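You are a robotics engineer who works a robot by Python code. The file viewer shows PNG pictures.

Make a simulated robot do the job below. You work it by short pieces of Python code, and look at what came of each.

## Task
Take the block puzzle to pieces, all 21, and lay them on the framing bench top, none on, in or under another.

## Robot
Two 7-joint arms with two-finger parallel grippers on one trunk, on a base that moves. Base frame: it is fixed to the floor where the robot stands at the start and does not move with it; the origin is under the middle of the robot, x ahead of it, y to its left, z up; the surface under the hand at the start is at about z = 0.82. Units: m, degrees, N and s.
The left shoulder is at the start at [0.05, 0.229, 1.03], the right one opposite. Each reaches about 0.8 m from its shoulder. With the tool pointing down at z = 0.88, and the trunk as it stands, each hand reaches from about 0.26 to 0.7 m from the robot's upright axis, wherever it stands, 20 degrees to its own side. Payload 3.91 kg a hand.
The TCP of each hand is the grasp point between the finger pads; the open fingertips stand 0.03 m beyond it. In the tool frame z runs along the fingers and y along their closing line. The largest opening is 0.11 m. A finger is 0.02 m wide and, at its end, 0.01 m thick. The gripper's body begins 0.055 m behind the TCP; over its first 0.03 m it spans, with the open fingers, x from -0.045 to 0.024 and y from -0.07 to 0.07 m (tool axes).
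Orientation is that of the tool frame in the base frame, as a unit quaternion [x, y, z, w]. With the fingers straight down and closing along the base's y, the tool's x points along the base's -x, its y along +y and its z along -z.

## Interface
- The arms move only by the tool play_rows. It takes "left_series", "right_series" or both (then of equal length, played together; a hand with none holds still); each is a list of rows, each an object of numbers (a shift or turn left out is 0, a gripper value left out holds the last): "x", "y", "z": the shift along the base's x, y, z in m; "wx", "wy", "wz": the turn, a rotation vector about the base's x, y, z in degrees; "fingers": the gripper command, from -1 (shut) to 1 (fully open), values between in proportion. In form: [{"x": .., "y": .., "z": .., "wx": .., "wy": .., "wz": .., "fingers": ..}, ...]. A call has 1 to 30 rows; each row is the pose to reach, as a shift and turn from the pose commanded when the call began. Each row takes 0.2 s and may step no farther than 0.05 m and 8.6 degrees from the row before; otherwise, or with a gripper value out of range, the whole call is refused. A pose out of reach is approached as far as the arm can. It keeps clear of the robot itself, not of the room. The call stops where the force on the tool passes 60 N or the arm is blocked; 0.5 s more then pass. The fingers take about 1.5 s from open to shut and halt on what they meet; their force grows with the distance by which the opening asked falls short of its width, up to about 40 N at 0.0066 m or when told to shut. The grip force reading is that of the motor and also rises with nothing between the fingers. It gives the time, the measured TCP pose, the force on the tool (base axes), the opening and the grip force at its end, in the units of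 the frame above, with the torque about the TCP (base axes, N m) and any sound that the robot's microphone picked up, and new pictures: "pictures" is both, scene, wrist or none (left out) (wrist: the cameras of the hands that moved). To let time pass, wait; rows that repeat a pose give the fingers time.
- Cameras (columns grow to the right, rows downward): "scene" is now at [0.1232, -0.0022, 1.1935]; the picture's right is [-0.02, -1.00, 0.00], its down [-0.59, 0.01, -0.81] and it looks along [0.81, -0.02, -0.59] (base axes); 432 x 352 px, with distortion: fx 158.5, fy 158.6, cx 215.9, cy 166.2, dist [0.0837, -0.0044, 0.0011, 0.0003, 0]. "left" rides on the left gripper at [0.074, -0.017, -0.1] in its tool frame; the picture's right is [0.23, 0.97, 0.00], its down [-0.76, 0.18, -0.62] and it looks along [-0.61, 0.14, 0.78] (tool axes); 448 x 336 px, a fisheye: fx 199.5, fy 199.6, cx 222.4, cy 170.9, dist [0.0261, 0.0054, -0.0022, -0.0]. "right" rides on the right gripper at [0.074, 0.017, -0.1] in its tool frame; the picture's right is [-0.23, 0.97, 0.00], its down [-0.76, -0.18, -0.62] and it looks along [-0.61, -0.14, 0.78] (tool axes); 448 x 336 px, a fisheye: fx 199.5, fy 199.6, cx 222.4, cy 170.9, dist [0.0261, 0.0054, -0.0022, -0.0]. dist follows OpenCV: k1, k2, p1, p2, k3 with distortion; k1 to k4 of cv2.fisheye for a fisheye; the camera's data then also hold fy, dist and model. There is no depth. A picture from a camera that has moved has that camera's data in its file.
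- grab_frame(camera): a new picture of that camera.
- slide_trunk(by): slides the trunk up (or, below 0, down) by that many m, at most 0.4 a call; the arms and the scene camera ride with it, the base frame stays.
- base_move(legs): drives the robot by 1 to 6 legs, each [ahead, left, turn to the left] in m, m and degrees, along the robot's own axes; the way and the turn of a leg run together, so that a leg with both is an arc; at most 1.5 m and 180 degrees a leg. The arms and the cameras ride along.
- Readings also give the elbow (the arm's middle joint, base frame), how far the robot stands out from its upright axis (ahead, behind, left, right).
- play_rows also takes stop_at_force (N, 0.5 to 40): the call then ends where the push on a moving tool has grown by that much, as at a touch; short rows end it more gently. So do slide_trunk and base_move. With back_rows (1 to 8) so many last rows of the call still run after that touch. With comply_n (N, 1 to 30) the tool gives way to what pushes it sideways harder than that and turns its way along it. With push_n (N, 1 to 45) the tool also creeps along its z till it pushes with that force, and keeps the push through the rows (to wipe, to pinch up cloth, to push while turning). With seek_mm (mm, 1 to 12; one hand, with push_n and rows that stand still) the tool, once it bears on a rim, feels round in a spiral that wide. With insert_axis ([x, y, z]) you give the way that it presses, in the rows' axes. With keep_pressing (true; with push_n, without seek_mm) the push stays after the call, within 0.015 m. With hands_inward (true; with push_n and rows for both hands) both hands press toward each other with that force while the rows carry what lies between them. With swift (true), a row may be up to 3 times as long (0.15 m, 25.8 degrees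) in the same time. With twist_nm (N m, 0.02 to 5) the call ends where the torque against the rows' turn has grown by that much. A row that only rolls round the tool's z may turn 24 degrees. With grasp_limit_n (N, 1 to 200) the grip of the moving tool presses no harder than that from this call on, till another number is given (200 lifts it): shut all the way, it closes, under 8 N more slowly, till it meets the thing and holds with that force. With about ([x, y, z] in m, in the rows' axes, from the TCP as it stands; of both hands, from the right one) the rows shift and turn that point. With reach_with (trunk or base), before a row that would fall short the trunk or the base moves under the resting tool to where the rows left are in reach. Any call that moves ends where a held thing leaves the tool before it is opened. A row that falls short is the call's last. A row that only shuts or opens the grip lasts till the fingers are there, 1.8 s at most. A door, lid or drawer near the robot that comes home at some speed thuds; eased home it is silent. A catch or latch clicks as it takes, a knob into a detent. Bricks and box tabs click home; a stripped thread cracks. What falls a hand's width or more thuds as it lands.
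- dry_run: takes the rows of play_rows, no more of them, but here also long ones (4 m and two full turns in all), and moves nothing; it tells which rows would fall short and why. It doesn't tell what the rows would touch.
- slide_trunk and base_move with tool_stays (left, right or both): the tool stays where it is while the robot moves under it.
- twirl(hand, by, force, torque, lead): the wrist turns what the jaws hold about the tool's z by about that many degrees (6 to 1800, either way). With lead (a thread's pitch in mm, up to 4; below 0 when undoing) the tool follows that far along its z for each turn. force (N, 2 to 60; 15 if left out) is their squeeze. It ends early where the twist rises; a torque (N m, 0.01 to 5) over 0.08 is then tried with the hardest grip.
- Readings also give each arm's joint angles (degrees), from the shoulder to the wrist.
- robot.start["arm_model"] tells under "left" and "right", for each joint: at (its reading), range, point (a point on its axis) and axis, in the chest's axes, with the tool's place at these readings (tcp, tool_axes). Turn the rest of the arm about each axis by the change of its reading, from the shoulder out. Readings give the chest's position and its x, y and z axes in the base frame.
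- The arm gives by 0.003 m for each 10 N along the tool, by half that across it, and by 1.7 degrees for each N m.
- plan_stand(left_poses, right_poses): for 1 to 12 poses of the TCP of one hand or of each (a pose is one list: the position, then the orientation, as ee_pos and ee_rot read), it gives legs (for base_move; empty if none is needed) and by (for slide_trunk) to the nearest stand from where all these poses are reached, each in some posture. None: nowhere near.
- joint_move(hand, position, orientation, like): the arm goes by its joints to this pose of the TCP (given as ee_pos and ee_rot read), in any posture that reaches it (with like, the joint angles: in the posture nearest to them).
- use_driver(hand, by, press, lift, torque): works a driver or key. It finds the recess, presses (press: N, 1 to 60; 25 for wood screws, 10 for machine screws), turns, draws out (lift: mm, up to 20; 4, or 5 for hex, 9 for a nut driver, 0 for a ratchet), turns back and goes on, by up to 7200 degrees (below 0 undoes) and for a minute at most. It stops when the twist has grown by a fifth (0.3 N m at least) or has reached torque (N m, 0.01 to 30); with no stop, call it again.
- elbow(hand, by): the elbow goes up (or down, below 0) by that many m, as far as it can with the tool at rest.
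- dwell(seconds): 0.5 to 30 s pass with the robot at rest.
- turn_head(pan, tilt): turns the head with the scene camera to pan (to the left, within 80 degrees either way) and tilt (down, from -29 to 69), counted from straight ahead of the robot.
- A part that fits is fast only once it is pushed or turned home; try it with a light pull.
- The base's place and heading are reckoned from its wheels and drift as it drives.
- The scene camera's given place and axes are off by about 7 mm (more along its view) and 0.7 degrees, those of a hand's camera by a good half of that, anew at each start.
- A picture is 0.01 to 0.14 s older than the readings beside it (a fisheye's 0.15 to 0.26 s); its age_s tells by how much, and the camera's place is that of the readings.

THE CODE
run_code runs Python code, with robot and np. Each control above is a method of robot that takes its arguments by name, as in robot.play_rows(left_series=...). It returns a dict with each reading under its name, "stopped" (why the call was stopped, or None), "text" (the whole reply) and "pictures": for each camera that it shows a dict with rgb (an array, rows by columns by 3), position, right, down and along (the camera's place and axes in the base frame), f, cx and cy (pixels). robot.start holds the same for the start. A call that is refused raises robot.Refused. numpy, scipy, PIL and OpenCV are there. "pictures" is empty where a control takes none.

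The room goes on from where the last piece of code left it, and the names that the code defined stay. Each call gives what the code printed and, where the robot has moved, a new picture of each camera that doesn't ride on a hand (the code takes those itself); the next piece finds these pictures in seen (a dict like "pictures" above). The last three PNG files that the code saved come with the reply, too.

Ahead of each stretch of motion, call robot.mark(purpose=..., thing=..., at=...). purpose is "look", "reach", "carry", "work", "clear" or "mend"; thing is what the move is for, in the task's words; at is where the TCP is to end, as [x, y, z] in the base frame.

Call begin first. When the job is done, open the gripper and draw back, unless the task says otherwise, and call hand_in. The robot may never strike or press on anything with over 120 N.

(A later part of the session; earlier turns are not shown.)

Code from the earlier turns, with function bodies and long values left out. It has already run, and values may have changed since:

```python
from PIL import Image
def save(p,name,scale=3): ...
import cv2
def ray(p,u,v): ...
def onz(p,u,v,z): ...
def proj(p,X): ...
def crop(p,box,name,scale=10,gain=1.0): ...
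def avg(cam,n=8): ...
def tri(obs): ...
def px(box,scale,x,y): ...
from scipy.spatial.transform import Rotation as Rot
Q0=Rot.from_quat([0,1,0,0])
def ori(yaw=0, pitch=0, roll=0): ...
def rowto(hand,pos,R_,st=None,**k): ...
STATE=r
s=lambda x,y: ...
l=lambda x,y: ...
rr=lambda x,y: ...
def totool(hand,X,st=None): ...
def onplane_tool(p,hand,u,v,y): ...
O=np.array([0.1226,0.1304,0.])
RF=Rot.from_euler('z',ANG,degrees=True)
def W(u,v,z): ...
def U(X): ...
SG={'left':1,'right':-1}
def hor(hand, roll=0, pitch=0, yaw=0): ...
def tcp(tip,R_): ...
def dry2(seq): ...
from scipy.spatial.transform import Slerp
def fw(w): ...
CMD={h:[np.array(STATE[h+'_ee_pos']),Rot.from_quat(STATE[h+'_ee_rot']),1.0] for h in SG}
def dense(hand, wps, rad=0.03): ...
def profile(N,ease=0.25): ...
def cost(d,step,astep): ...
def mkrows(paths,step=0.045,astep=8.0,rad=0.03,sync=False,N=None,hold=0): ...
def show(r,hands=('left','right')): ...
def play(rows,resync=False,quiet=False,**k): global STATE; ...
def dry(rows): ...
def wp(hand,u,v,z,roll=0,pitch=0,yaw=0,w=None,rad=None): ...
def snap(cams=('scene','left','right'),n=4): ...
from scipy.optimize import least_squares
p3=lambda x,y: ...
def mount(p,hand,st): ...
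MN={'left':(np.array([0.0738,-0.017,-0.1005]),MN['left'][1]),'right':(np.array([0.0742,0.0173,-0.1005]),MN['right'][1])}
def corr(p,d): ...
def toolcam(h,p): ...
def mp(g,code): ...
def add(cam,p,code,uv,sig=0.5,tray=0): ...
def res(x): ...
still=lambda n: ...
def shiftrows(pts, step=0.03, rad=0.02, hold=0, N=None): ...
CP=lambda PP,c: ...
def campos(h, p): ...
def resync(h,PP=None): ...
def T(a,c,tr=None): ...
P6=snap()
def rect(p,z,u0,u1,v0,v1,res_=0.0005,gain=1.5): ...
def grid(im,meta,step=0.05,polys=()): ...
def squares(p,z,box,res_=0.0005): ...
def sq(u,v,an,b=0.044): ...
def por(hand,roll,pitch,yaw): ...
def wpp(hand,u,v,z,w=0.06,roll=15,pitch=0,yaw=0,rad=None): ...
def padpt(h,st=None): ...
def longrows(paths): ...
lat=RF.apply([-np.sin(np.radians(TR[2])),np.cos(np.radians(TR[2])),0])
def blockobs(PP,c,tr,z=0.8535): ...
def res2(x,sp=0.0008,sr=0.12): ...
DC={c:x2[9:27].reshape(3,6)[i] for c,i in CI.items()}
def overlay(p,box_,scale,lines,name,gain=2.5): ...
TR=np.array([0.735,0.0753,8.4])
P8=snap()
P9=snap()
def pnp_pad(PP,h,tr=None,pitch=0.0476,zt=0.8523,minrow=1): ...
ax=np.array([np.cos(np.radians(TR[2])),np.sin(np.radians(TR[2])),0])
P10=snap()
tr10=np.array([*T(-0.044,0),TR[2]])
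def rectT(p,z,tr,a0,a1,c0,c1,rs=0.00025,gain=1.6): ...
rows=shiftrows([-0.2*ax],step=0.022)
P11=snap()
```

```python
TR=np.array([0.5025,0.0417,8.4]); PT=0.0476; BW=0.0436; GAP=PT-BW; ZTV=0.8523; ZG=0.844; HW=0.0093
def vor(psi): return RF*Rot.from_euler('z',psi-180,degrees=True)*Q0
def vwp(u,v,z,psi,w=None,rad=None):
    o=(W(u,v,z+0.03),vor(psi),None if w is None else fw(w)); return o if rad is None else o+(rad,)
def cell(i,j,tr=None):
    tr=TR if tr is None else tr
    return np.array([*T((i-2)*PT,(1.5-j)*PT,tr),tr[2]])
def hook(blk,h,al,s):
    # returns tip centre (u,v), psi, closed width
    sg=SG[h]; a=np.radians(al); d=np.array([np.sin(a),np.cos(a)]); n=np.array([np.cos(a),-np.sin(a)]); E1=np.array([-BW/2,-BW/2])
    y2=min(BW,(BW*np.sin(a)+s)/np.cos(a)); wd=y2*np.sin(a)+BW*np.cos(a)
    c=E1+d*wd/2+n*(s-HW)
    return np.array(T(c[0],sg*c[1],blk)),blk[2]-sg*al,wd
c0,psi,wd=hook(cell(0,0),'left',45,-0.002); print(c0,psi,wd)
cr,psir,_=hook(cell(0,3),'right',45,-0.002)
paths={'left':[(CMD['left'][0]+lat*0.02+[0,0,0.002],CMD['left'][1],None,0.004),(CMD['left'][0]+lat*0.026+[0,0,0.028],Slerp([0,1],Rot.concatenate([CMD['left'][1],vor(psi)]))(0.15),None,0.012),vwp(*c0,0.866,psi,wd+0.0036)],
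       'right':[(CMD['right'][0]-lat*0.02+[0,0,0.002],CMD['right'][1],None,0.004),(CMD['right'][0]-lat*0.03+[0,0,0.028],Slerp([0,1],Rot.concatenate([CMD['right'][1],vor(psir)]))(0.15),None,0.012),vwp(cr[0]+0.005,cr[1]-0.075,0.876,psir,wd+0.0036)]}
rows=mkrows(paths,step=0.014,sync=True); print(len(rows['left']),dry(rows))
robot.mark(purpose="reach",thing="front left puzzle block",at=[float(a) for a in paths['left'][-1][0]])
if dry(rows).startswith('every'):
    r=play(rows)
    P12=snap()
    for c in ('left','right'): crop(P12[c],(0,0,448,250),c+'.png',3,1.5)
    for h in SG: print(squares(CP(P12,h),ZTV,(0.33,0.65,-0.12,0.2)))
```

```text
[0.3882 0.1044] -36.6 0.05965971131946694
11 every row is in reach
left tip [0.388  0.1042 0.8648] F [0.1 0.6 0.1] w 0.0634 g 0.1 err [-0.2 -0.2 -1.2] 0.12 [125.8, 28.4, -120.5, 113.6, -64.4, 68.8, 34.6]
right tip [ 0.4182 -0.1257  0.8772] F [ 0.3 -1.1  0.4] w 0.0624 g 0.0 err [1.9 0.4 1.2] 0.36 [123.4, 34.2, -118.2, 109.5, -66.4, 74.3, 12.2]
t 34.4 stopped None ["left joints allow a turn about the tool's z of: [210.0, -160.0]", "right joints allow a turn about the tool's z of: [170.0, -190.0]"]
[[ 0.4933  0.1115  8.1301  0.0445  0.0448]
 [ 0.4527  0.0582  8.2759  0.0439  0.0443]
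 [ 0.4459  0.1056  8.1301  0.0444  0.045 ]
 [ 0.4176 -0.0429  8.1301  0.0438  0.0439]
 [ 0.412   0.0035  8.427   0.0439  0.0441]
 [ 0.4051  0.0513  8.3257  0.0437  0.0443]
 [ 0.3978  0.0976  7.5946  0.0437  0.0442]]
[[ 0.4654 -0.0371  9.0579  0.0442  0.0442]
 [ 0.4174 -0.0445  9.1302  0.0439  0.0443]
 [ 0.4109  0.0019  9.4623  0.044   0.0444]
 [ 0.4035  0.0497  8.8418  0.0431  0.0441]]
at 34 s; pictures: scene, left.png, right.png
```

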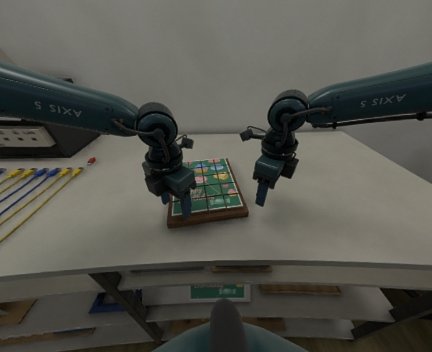

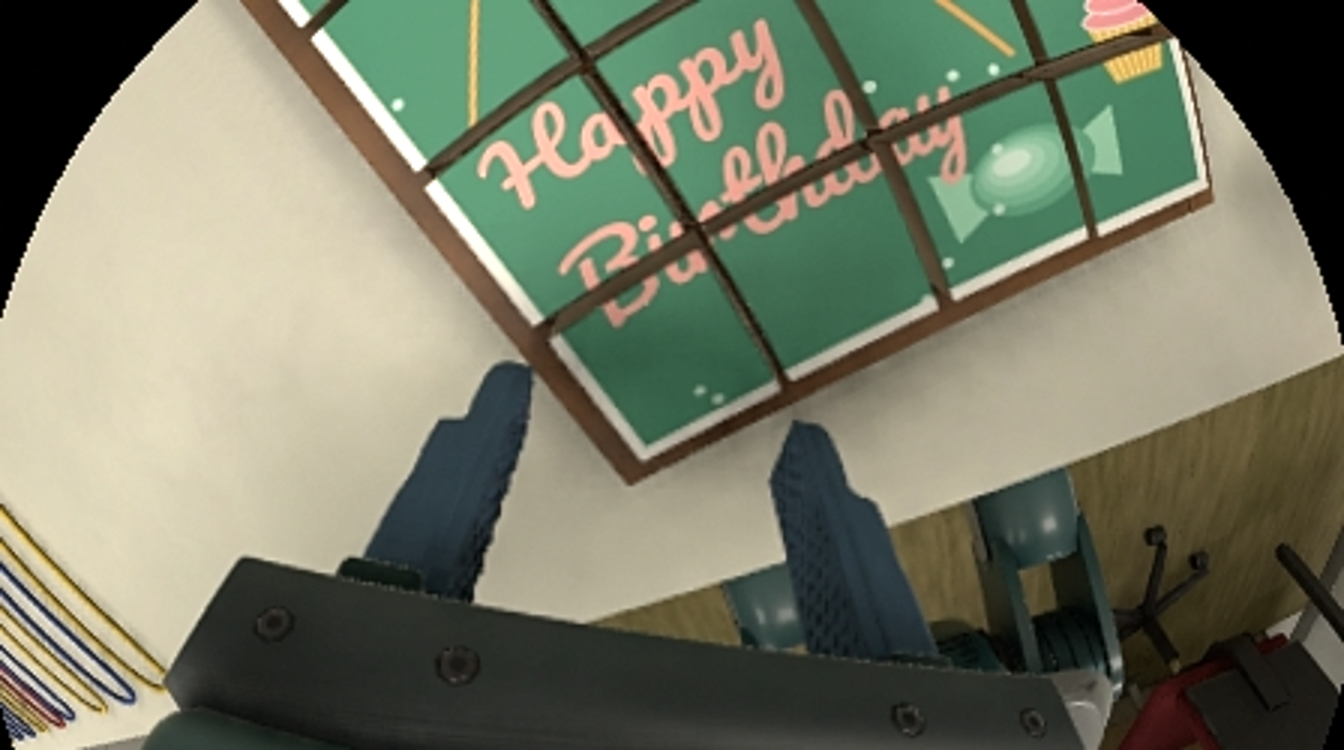

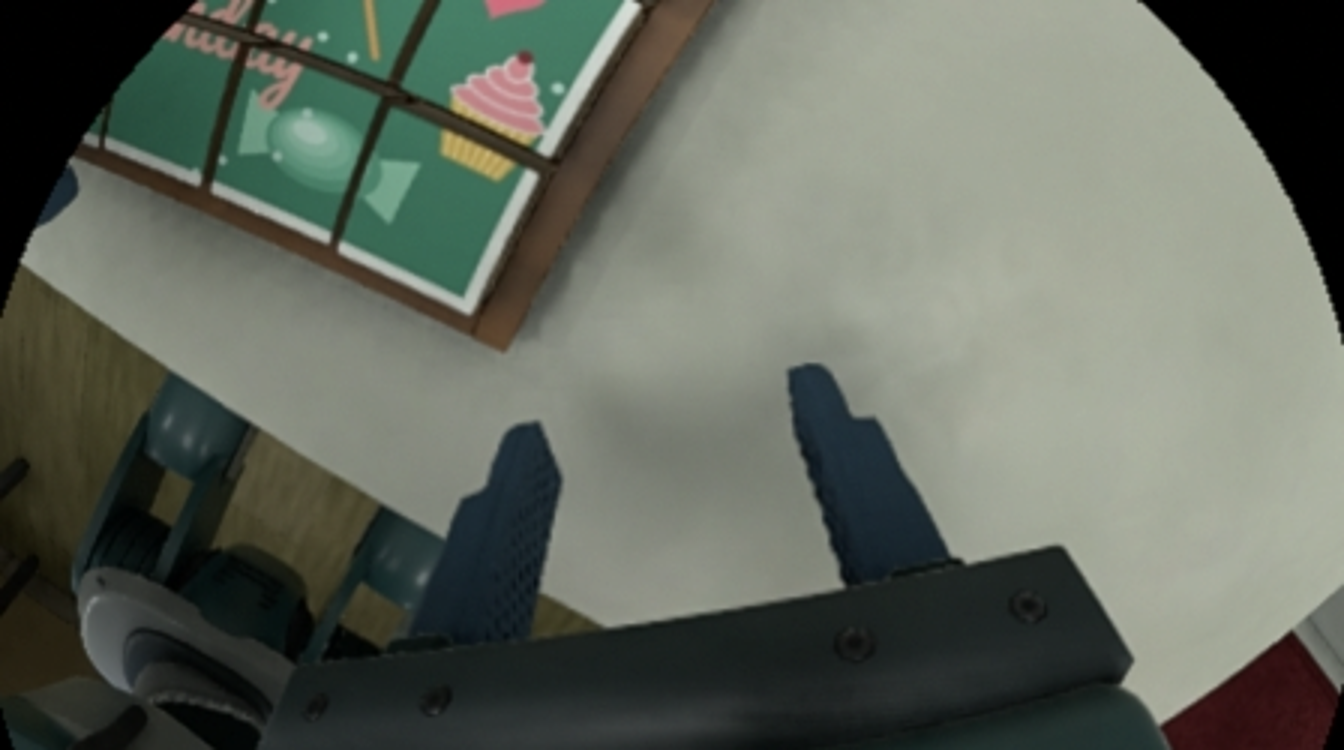

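```python
def cmdcam(PP,h):
    p=dict(PP[h]); pos,Rt=PP[h]['cmd'][h]
    p['position']=pos+Rt.apply(MN[h][0]); M=(Rt*MN[h][1]).as_matrix(); p['right'],p['down'],p['along']=M[:,0],M[:,1],M[:,2]
    return corr(p,DC[h])
def fingerlines(PP,h):
    pos,Rt=PP[h]['cmd'][h]; w=PP[h]['state'][h+'_width']
    return [(pos+Rt.apply([[HW,y,0.015],[HW,y,0.0295],[-HW,y,0.0295],[-HW,y,0.015]]),(255,0,0)) for y in (-w/2,w/2)]
def blocklines(q): return [(np.array([W(*c,ZTV) for c in sq(*a[:3],BW)+[sq(*a[:3],BW)[0]]]),(255,255,0)) for a in q]
q=squares(cmdcam(P12,'left'),ZTV,(0.33,0.65,-0.12,0.2),0.00025); print(q)
overlay(cmdcam(P12,'left'),(150,60,300,175),9,fingerlines(P12,'left')+blocklines(q),'a.png',2.2)
overlay(cmdcam(P12,'right'),(150,100,300,175),9,fingerlines(P12,'right'),'b.png',2.5)
crop(P12['left'],(170,10,290,140),'c.png',9,3.5)
```

```text
[[ 0.4928  0.1121  8.1301  0.0445  0.0451]
 [ 0.4521  0.0586  8.2971  0.0441  0.0444]
 [ 0.4453  0.1061  8.4034  0.0445  0.045 ]
 [ 0.4171 -0.0427  8.1301  0.044   0.0443]
 [ 0.4114  0.0039  8.0544  0.0441  0.0442]
 [ 0.4046  0.0518  8.1301  0.0436  0.0443]
 [ 0.3972  0.098   8.0491  0.044   0.0443]]
at 34 s; pictures: a.png, b.png, c.png
```

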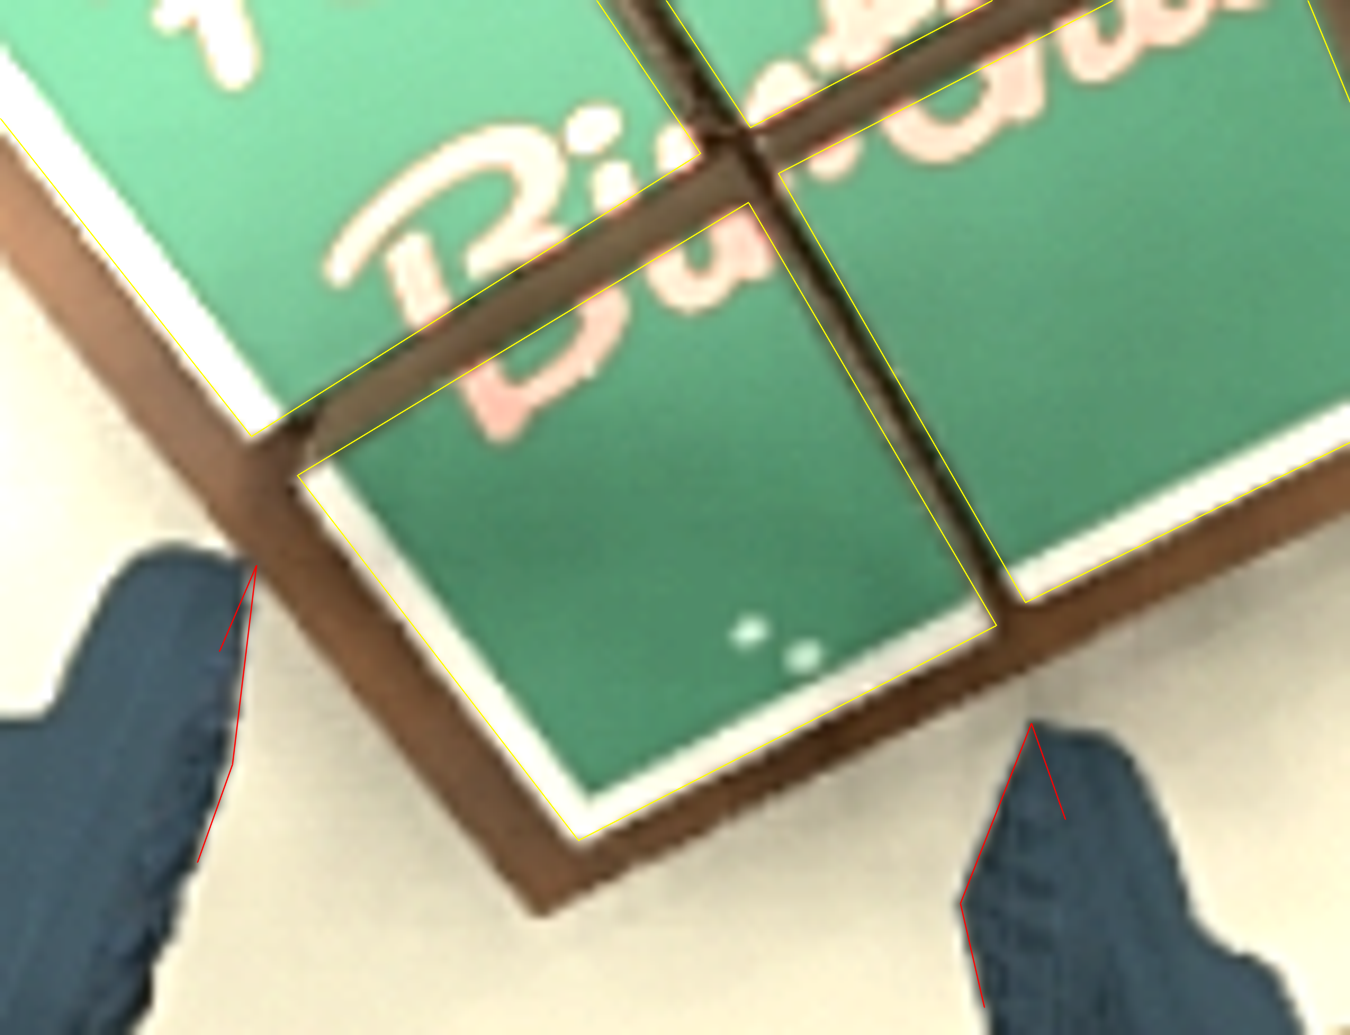

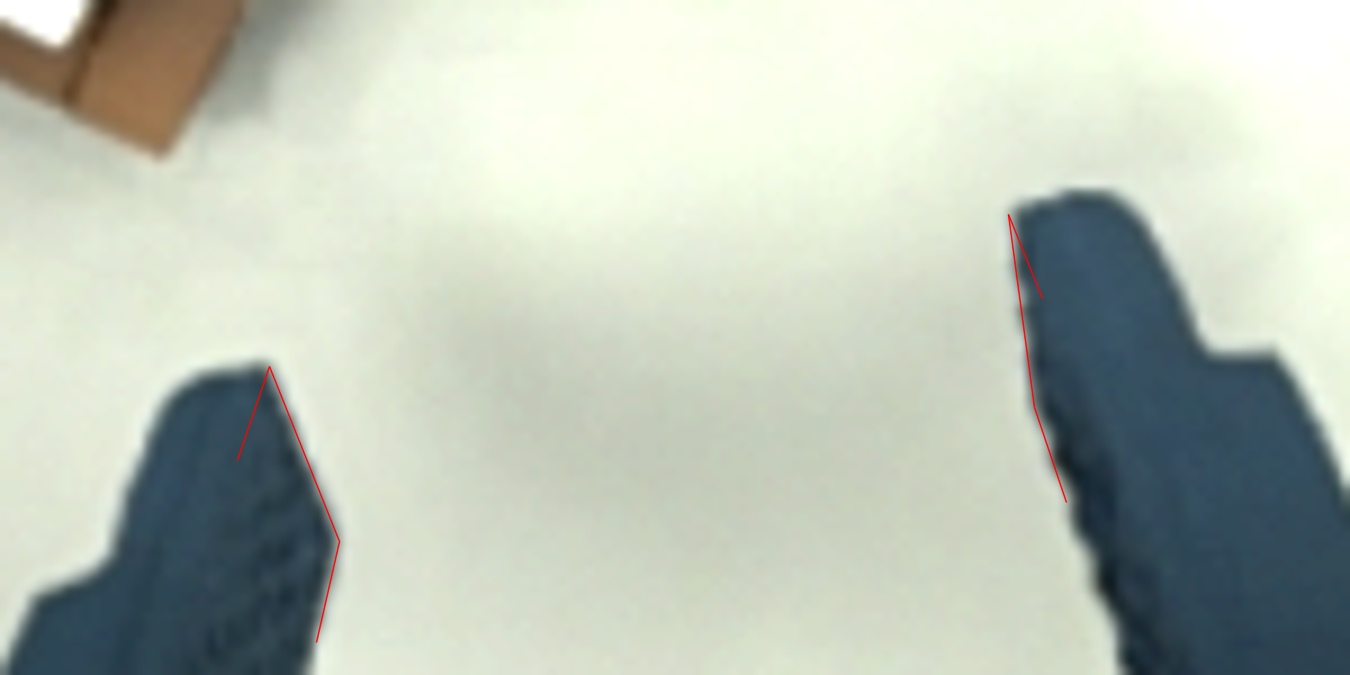

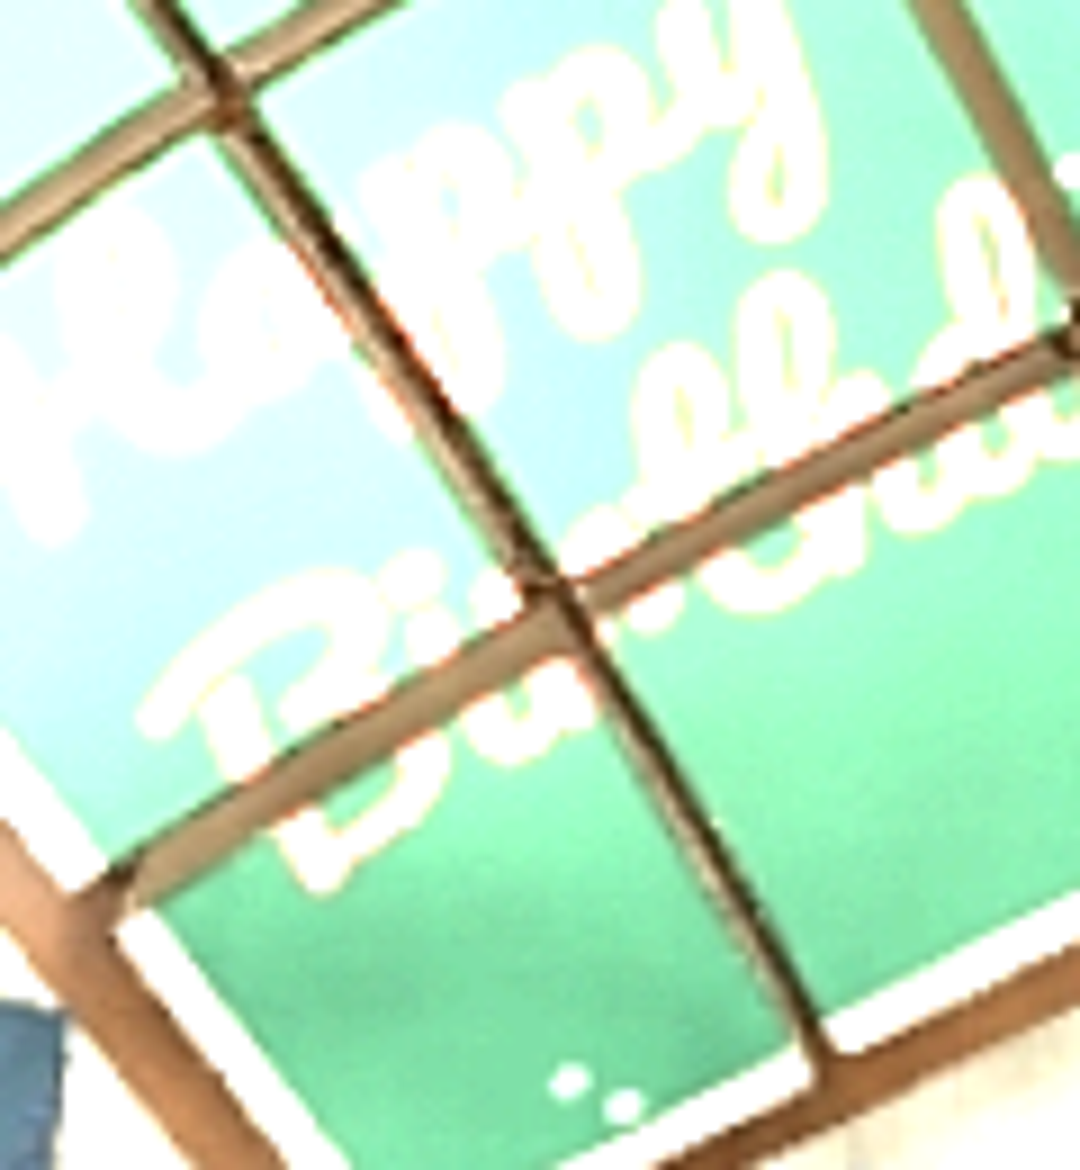

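```python
BW=0.0438
blk=q[6,:3].copy(); blk[2]=8.2
def hookpose(blk,h,al,s,off=0.0):
    c,psi,_=hook(blk,h,al,0.003); wd=_
    n=np.array([np.cos(np.radians(psi)),np.sin(np.radians(psi))]); d=SG[h]*np.array([-n[1],n[0]])
    return c+n*(s-0.003)+d*off,psi,wd
c1,psi,wd=hookpose(blk,'left',45,-0.002,0.0003); c2,_,_=hookpose(blk,'left',45,0.003,0.0003); print(c1,c2,psi,wd)
wo=wd+0.003
paths={'left':[vwp(*c1,0.858,psi,wo,0.003),vwp(*c1,ZG+0.0005,psi,wo,0.002),vwp(*c2,ZG+0.0005,psi,wo)]}
rows=mkrows(paths,step=0.005); 
for q_ in rows['left']: q_['fingers']=fw(wo)
print(len(rows['left']),dry(rows))
robot.mark(purpose="reach",thing="front left puzzle block",at=[float(a) for a in paths['left'][-1][0]])
r=play(rows)
P13=snap(('left',))
q=squares(cmdcam(P13,'left'),ZTV,(0.33,0.65,-0.12,0.2),0.00025); print(q)
overlay(cmdcam(P13,'left'),(150,60,300,175),9,fingerlines(P13,'left')+blocklines(q),'a.png',2.2)
```

```text
[0.3884 0.105 ] [0.3924 0.102 ] -36.8 0.06194255403194156
7 every row is in reach
left tip [0.3922 0.1031 0.8435] F [-0.   0.6 -0.4] w 0.0653 g 0.0 err [-0.1  1.  -1. ] 0.11 [123.3, 27.5, -121.9, 113.2, -67.1, 66.5, 35.4]
t 36.1 stopped None ["left joints allow a turn about the tool's z of: [210.0, -150.0]"]
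[[0.4944 0.1115 8.2463 0.0443 0.0445]
 [0.4537 0.0579 8.2672 0.0443 0.0444]
 [0.4468 0.1053 8.1981 0.0443 0.0446]
 [0.4131 0.0026 8.2072 0.0442 0.0445]
 [0.4063 0.0508 7.9801 0.0436 0.0443]
 [0.3989 0.0974 8.2463 0.0436 0.0434]]
at 36 s; pictures: scene, a.png
```

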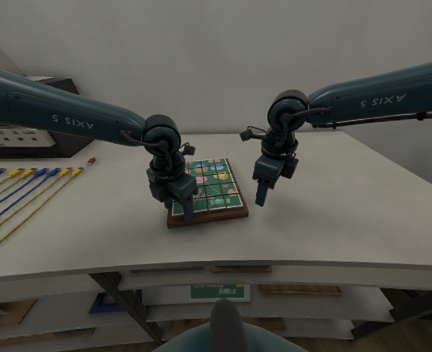

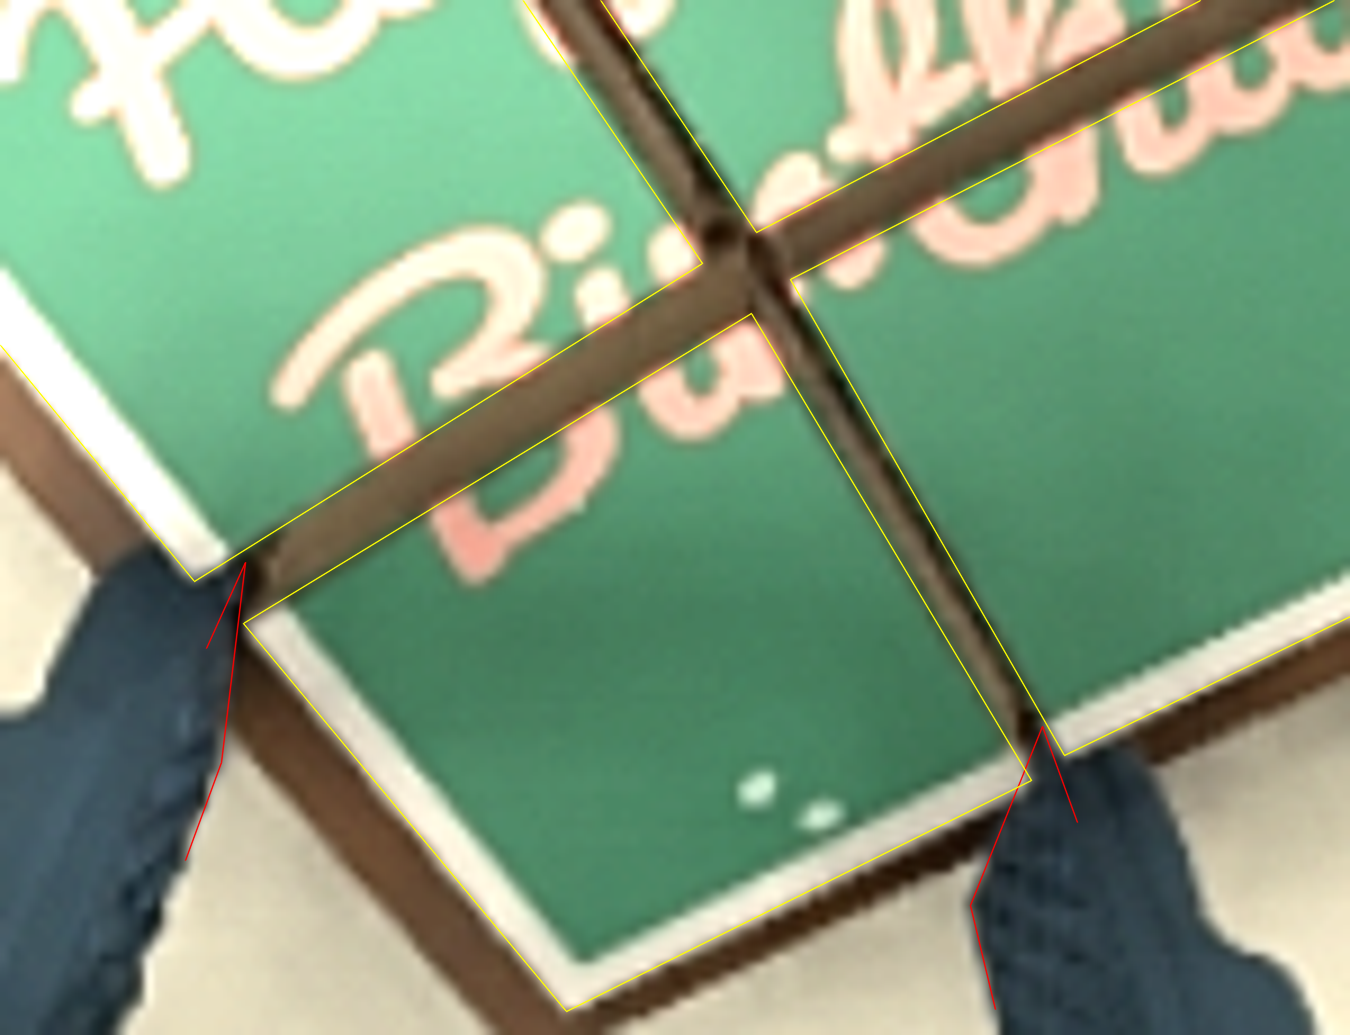

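```python
nvec=lambda psi:RF.apply([np.cos(np.radians(psi)),np.sin(np.radians(psi)),0])
def rel(h,d,f=None):
    q=dict(x=float(d[0]),y=float(d[1]),z=float(d[2]))
    if f is not None:q['fingers']=f
    return q
d=nvec(psi)*0.0025
r=play({'left':[rel('left',d*0.6),rel('left',d),rel('left',d),rel('left',d,-1)]},grasp_limit_n=8)
P14=snap(('left',))
q=squares(cmdcam(P14,'left'),ZTV,(0.33,0.65,-0.12,0.2),0.00025); print(q)
overlay(cmdcam(P14,'left'),(150,60,300,175),9,fingerlines(P14,'left')+blocklines(q),'a.png',2.2)
```

```text
left tip [0.3932 0.1011 0.8441] F [-2.9  2.6  0.8] w 0.0615 g 9.5 err [-1.1  0.5 -0.4] 0.22 [123.0, 27.0, -121.7, 112.6, -66.8, 66.8, 35.3]
t 37.5 stopped None ["left joints allow a turn about the tool's z of: [210.0, -150.0]"]
[[0.4937 0.1116 8.3659 0.0443 0.0444]
 [0.4531 0.058  8.427  0.0443 0.0446]
 [0.4463 0.1047 8.1301 0.0446 0.0446]
 [0.4121 0.0026 8.2356 0.0445 0.0446]
 [0.4056 0.0501 8.3543 0.0438 0.0441]
 [0.3982 0.0977 8.3659 0.0432 0.0434]]
at 38 s; pictures: scene, a.png
```

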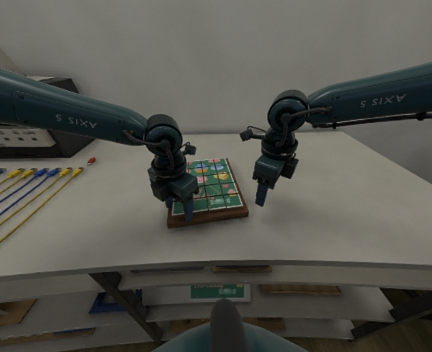

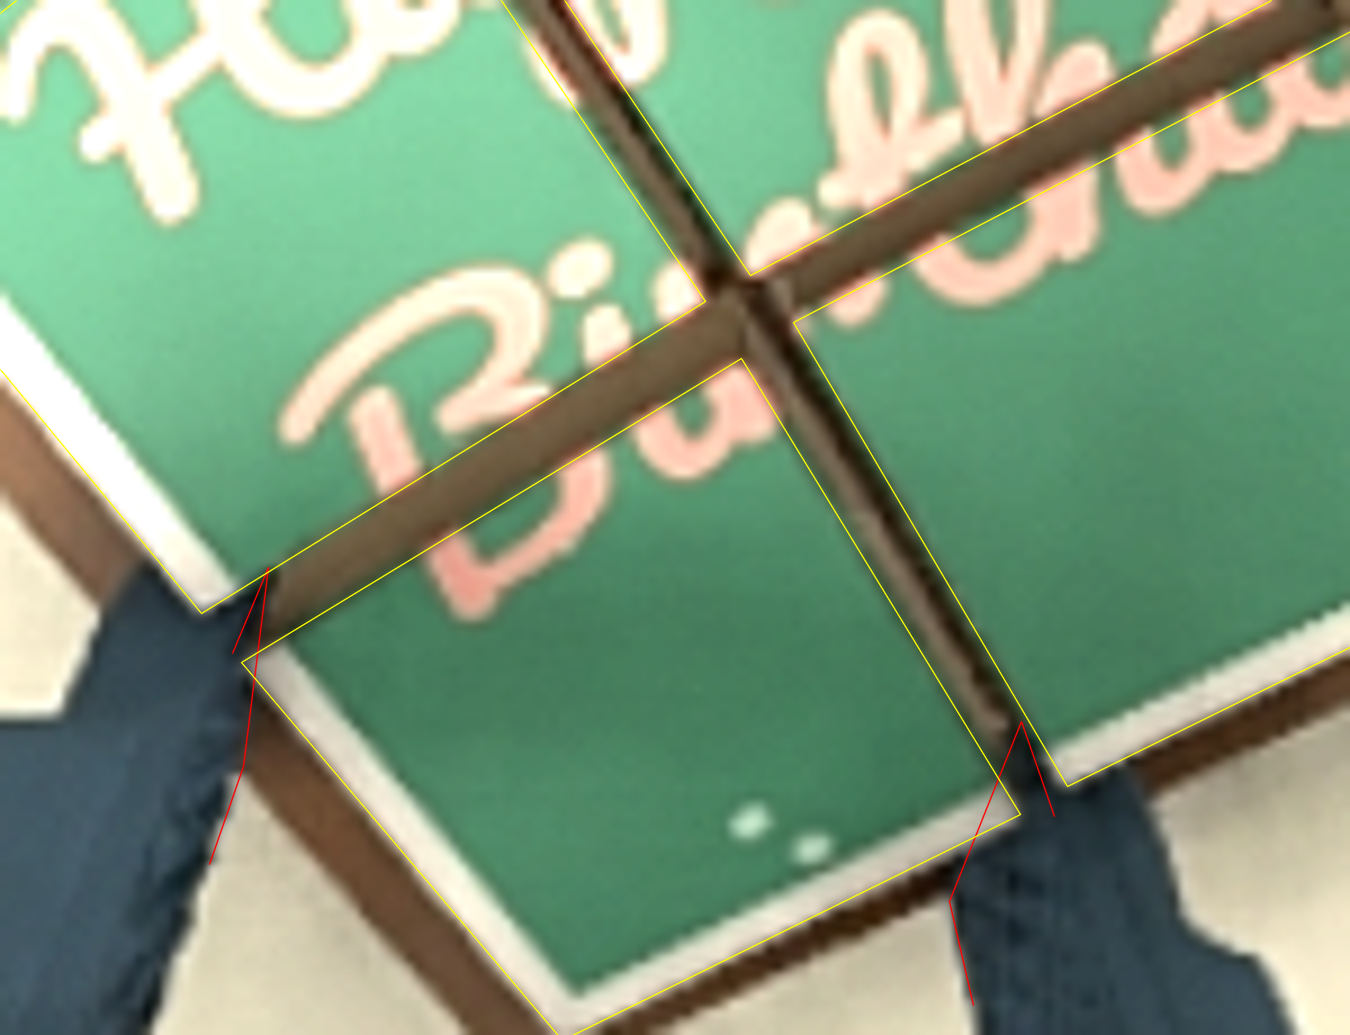

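```python
d=-nvec(psi)*0.0014
robot.mark(purpose="carry",thing="front left puzzle block",at=[float(a) for a in vwp(0.34,0.315,0.838,psi)[0]])
up=np.array([0,0,1.])
r=play({'left':[rel('left',d+up*z) for z in (0.001,0.005,0.012,0.021,0.031,0.038,0.041)]})
P15=snap()
crop(P15['left'],(100,0,400,200),'a.png',4,2)
crop(P15['scene'],(140,150,270,240),'b.png',10,1.8)
crop(P15['right'],(0,0,200,150),'c.png',6,2.2)
```

```text
left tip [0.3922 0.1009 0.8847] F [ 0.  -0.3 -0.2] w 0.0615 g 9.1 err [-1.1 -0.3 -0.8] 0.22 [126.5, 28.5, -118.2, 111.5, -62.5, 71.6, 33.4]
t 39.3 stopped None ["left joints allow a turn about the tool's z of: [210.0, -160.0]"]
at 39 s; pictures: scene, a.png, b.png, c.png
```

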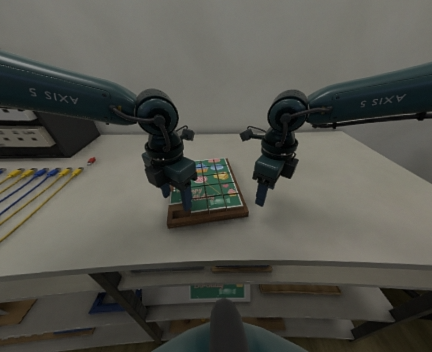

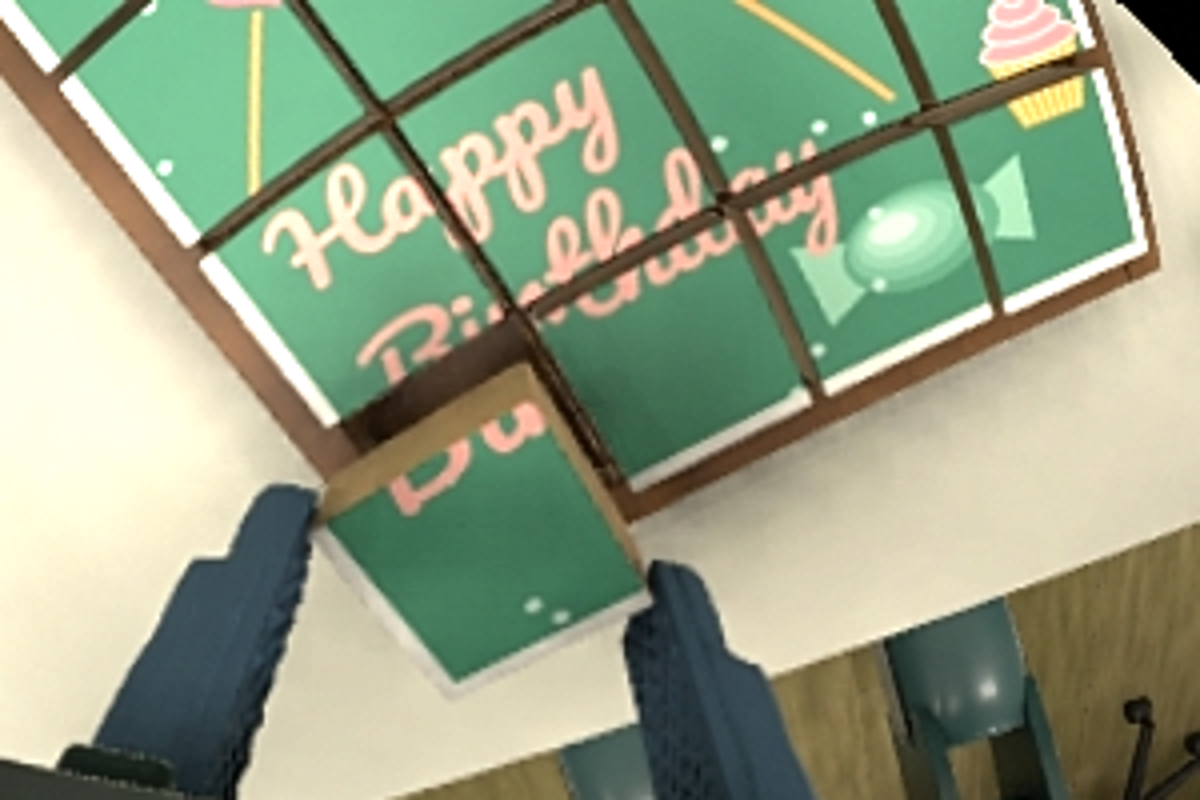

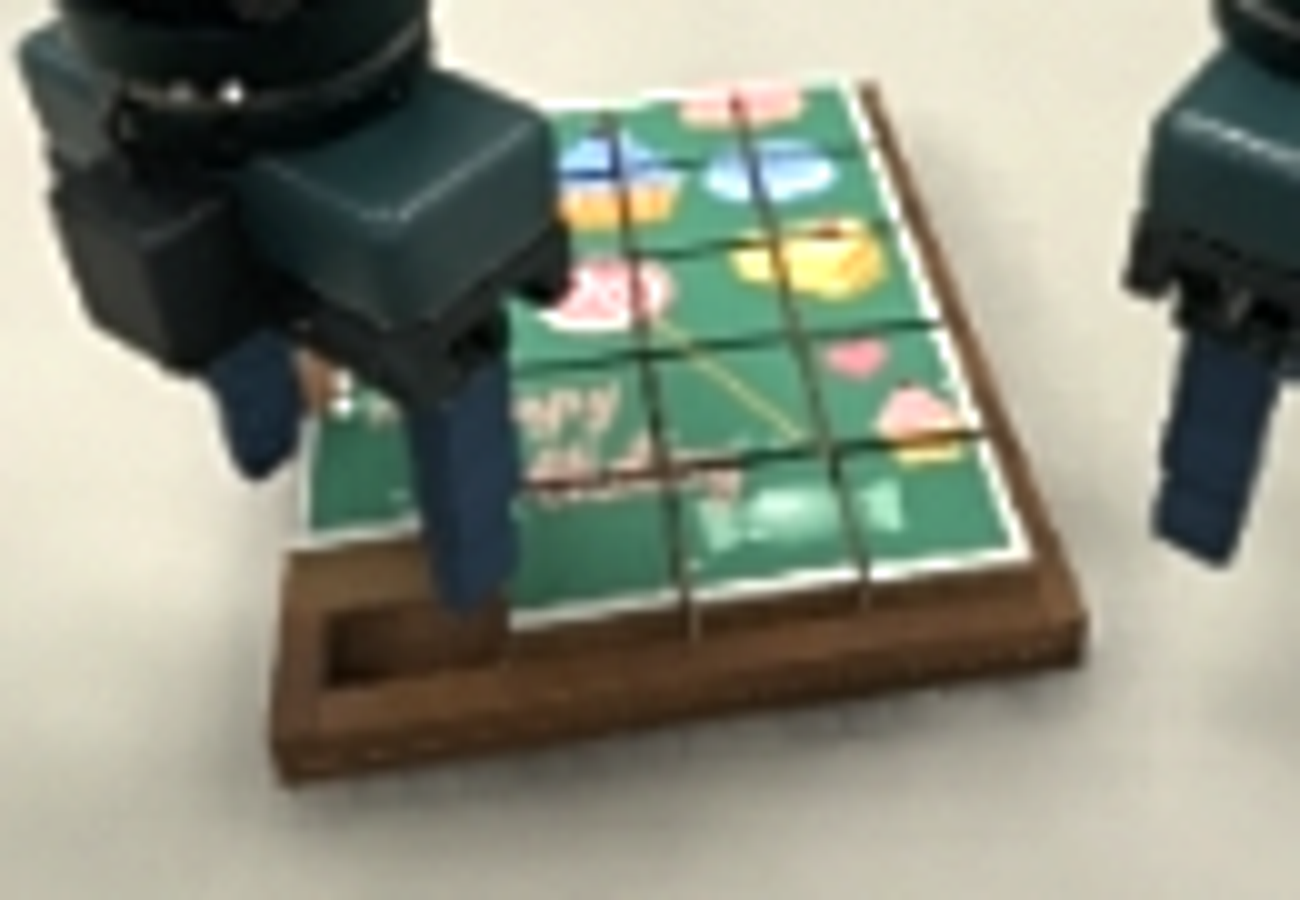

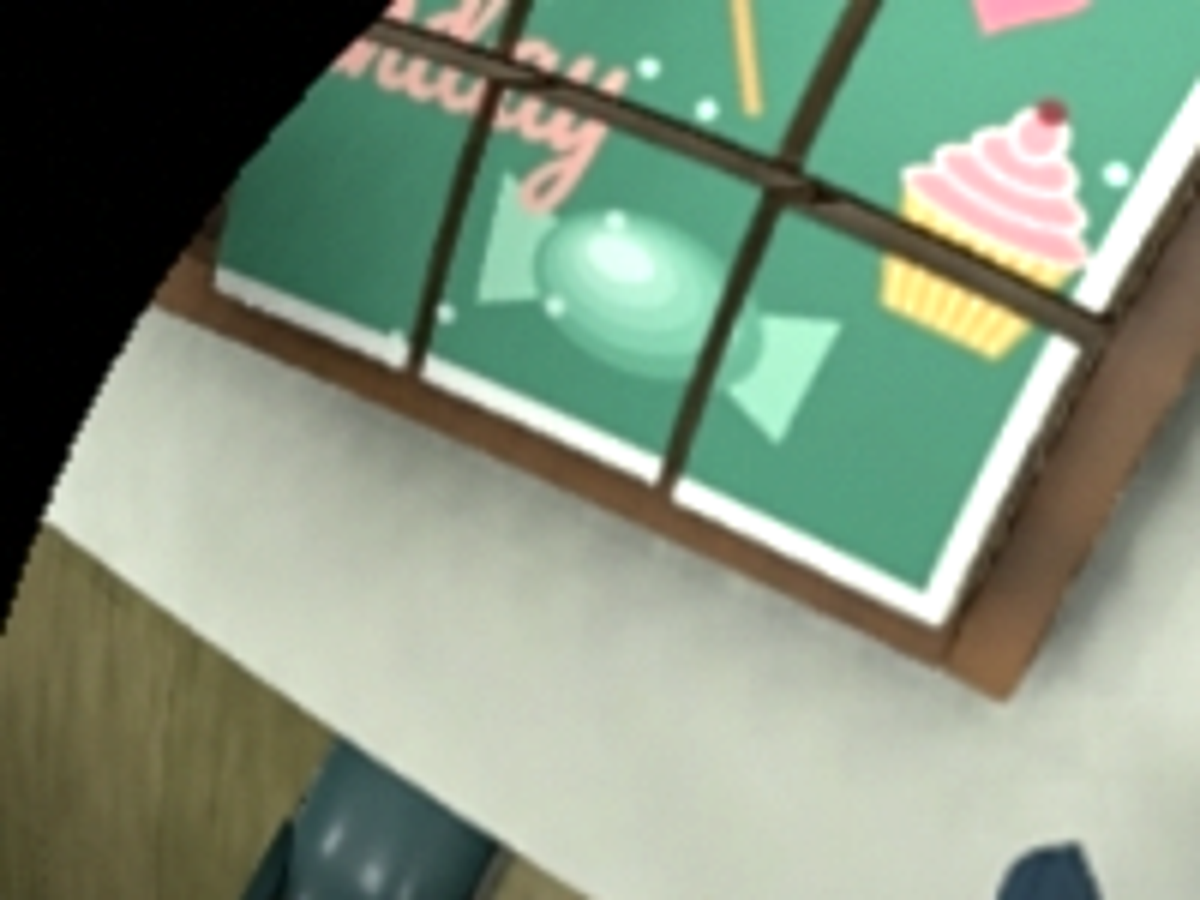

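```python
pc=cmdcam(P15,'left'); ztop=ZTV+0.041
crop(P15['left'],(170,70,280,180),'a.png',11,3)
def depth_edge(top_uv,bot_uv):
    X=onz(pc,*top_uv,ztop)
    f=lambda h:proj(pc,X-[0,0,h[0]])[0]-bot_uv
    s_=least_squares(f,[0.02],x_scale=0.001); return U(X),s_.x,s_.fun
print(depth_edge(px((100,0),4,540,401),px((100,0),4,525,361)))
print(squares(pc,ztop,(0.35,0.45,0.05,0.15),0.00025))
for xy in [(540,401),(310,527),(453,697),(652,600)]: print(U(onz(pc,*px((100,0),4,*xy),ztop)))
```

```text
(array([0.4209, 0.0787, 0.8933]), array([0.0242]), array([ 1.7872, -0.3429]))
[]
[0.4209 0.0787 0.8933]
[0.4164 0.1222 0.8933]
[0.373  0.1159 0.8933]
[0.379  0.0738 0.8933]
at 39 s; pictures: a.png
```

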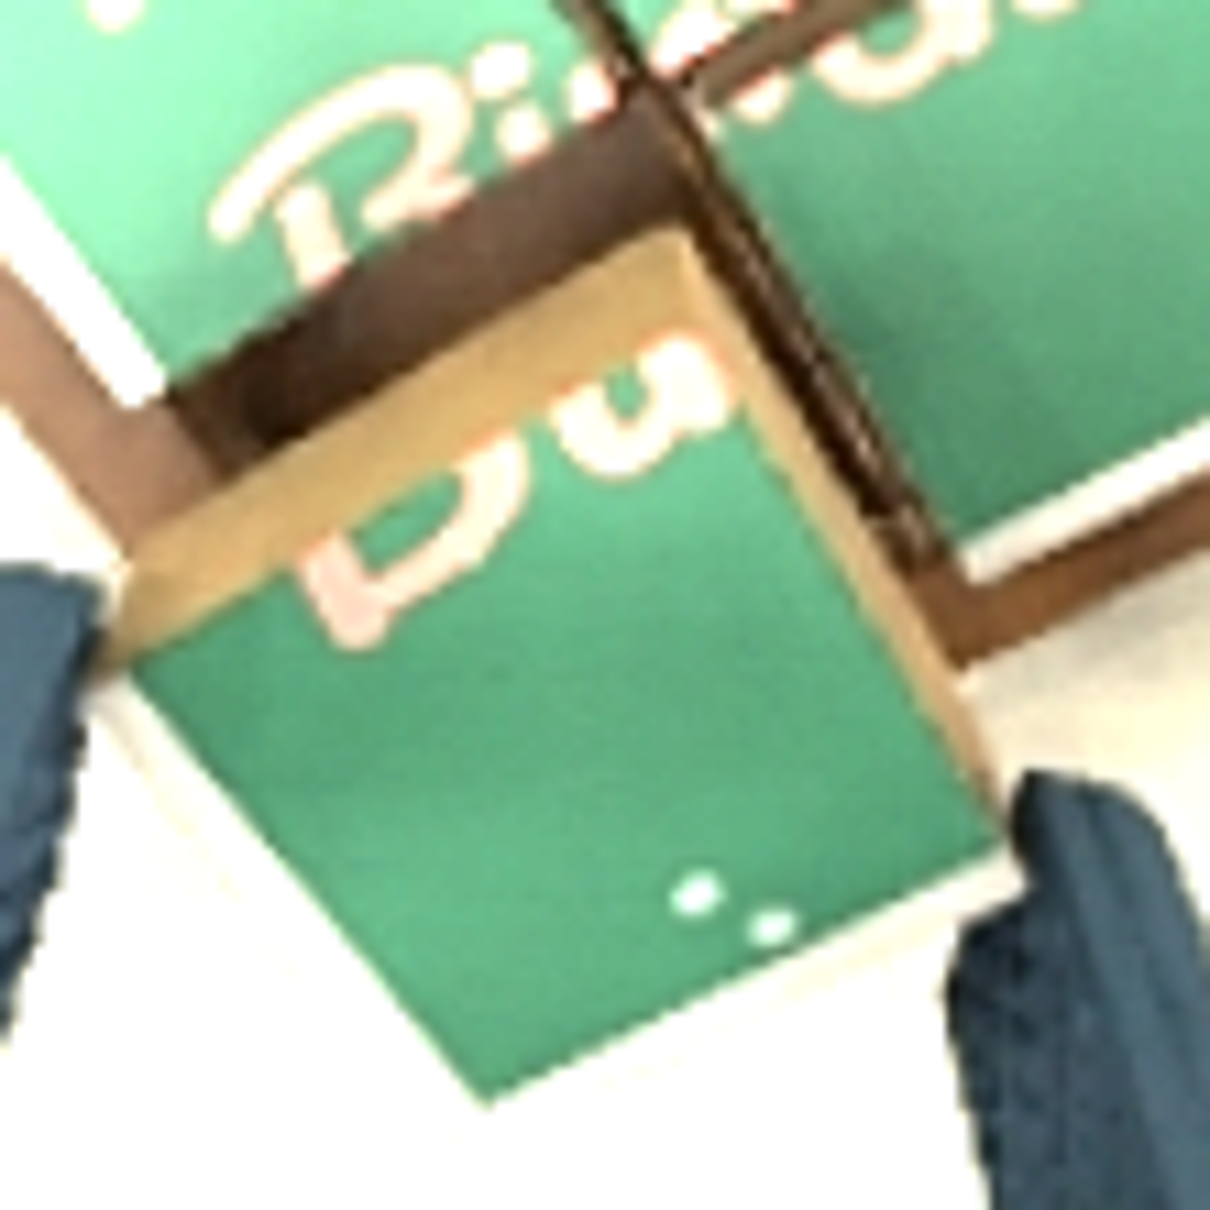

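```python
SLOT={'left':[(0.34+0.073*i,v) for i in range(5) for v in (0.315,0.235)],'right':[(0.34+0.073*i,v) for i in range(5) for v in (-0.24,-0.16)]}
cp_,psp,_=hookpose(np.array([*SLOT['left'][0],0]),'left',45,0.003)
blkR=np.array([0.4174,-0.0435,8.4]); cr,psir,wd=hookpose(blkR,'right',45,-0.002)
paths={'left':[vwp(*cp_,0.8855,psp,None,0.035),vwp(*cp_,0.8415,psp)],'right':[vwp(*cr,0.876,psir,wd+0.003,0.01),vwp(*cr,0.866,psir)]}
rows=mkrows(paths,step=0.04); print(len(rows['left']),dry(rows))
robot.mark(purpose="carry",thing="front left puzzle block",at=[float(a) for a in paths['left'][-1][0]])
r=play(rows)
c_before=CMD['left'][0].copy()
r=play({'left':[rel('left',-up*0.001*k) for k in range(1,9)]},stop_at_force=2.0)
print('before',U(c_before),'now',U(CMD['left'][0]))
P16=snap()
crop(P16['left'],(100,20,400,220),'a.png',4,1.6)
q=squares(cmdcam(P16,'right'),ZTV,(0.33,0.65,-0.12,0.2),0.00025); print(q)
overlay(cmdcam(P16,'right'),(150,60,300,175),9,fingerlines(P16,'right')+blocklines(q),'b.png',2.2)
```

```text
9 every row is in reach
left tip [0.3356 0.3189 0.8419] F [-0.1 -0.6 -0.2] w 0.0615 g 9.5 err [-0.2 -0.4  0.4] 0.43 [129.0, 76.8, -125.8, 128.3, -82.0, 86.5, 2.9]
right tip [ 0.4133 -0.0534  0.8649] F [0.9 0.5 1.1] w 0.0645 g 0.0 err [ 2.5 -1.  -1.1] 0.25 [120.5, 21.4, -115.8, 104.6, -64.8, 71.2, 19.4]
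t 41.8 stopped None ["left joints allow a turn about the tool's z of: [170.0, -170.0]", "right joints allow a turn about the tool's z of: [180.0, -190.0]"]
left tip [0.3352 0.3187 0.8327] F [ 0.1 -0.3 -0.3] w 0.0615 g 9.6 err [-0.6 -0.6 -0.8] 0.37 [127.8, 76.7, -126.2, 128.4, -83.2, 85.3, 3.2]
t 43.8 stopped None ["left joints allow a turn about the tool's z of: [170.0, -170.0]"]
before [0.3355 0.3195 0.8715] now [0.3355 0.3195 0.8635]
[[ 0.5111 -0.0305  8.4712  0.0449  0.0449]
 [ 0.4637 -0.0374  8.2672  0.0447  0.0447]
 [ 0.4567  0.0099  8.4475  0.0444  0.0447]
 [ 0.4149 -0.0442  8.5556  0.0441  0.0446]
 [ 0.409   0.0023  8.7462  0.0444  0.045 ]
 [ 0.4019  0.0498  8.6428  0.0444  0.0449]]
at 44 s; pictures: scene, a.png, b.png
```

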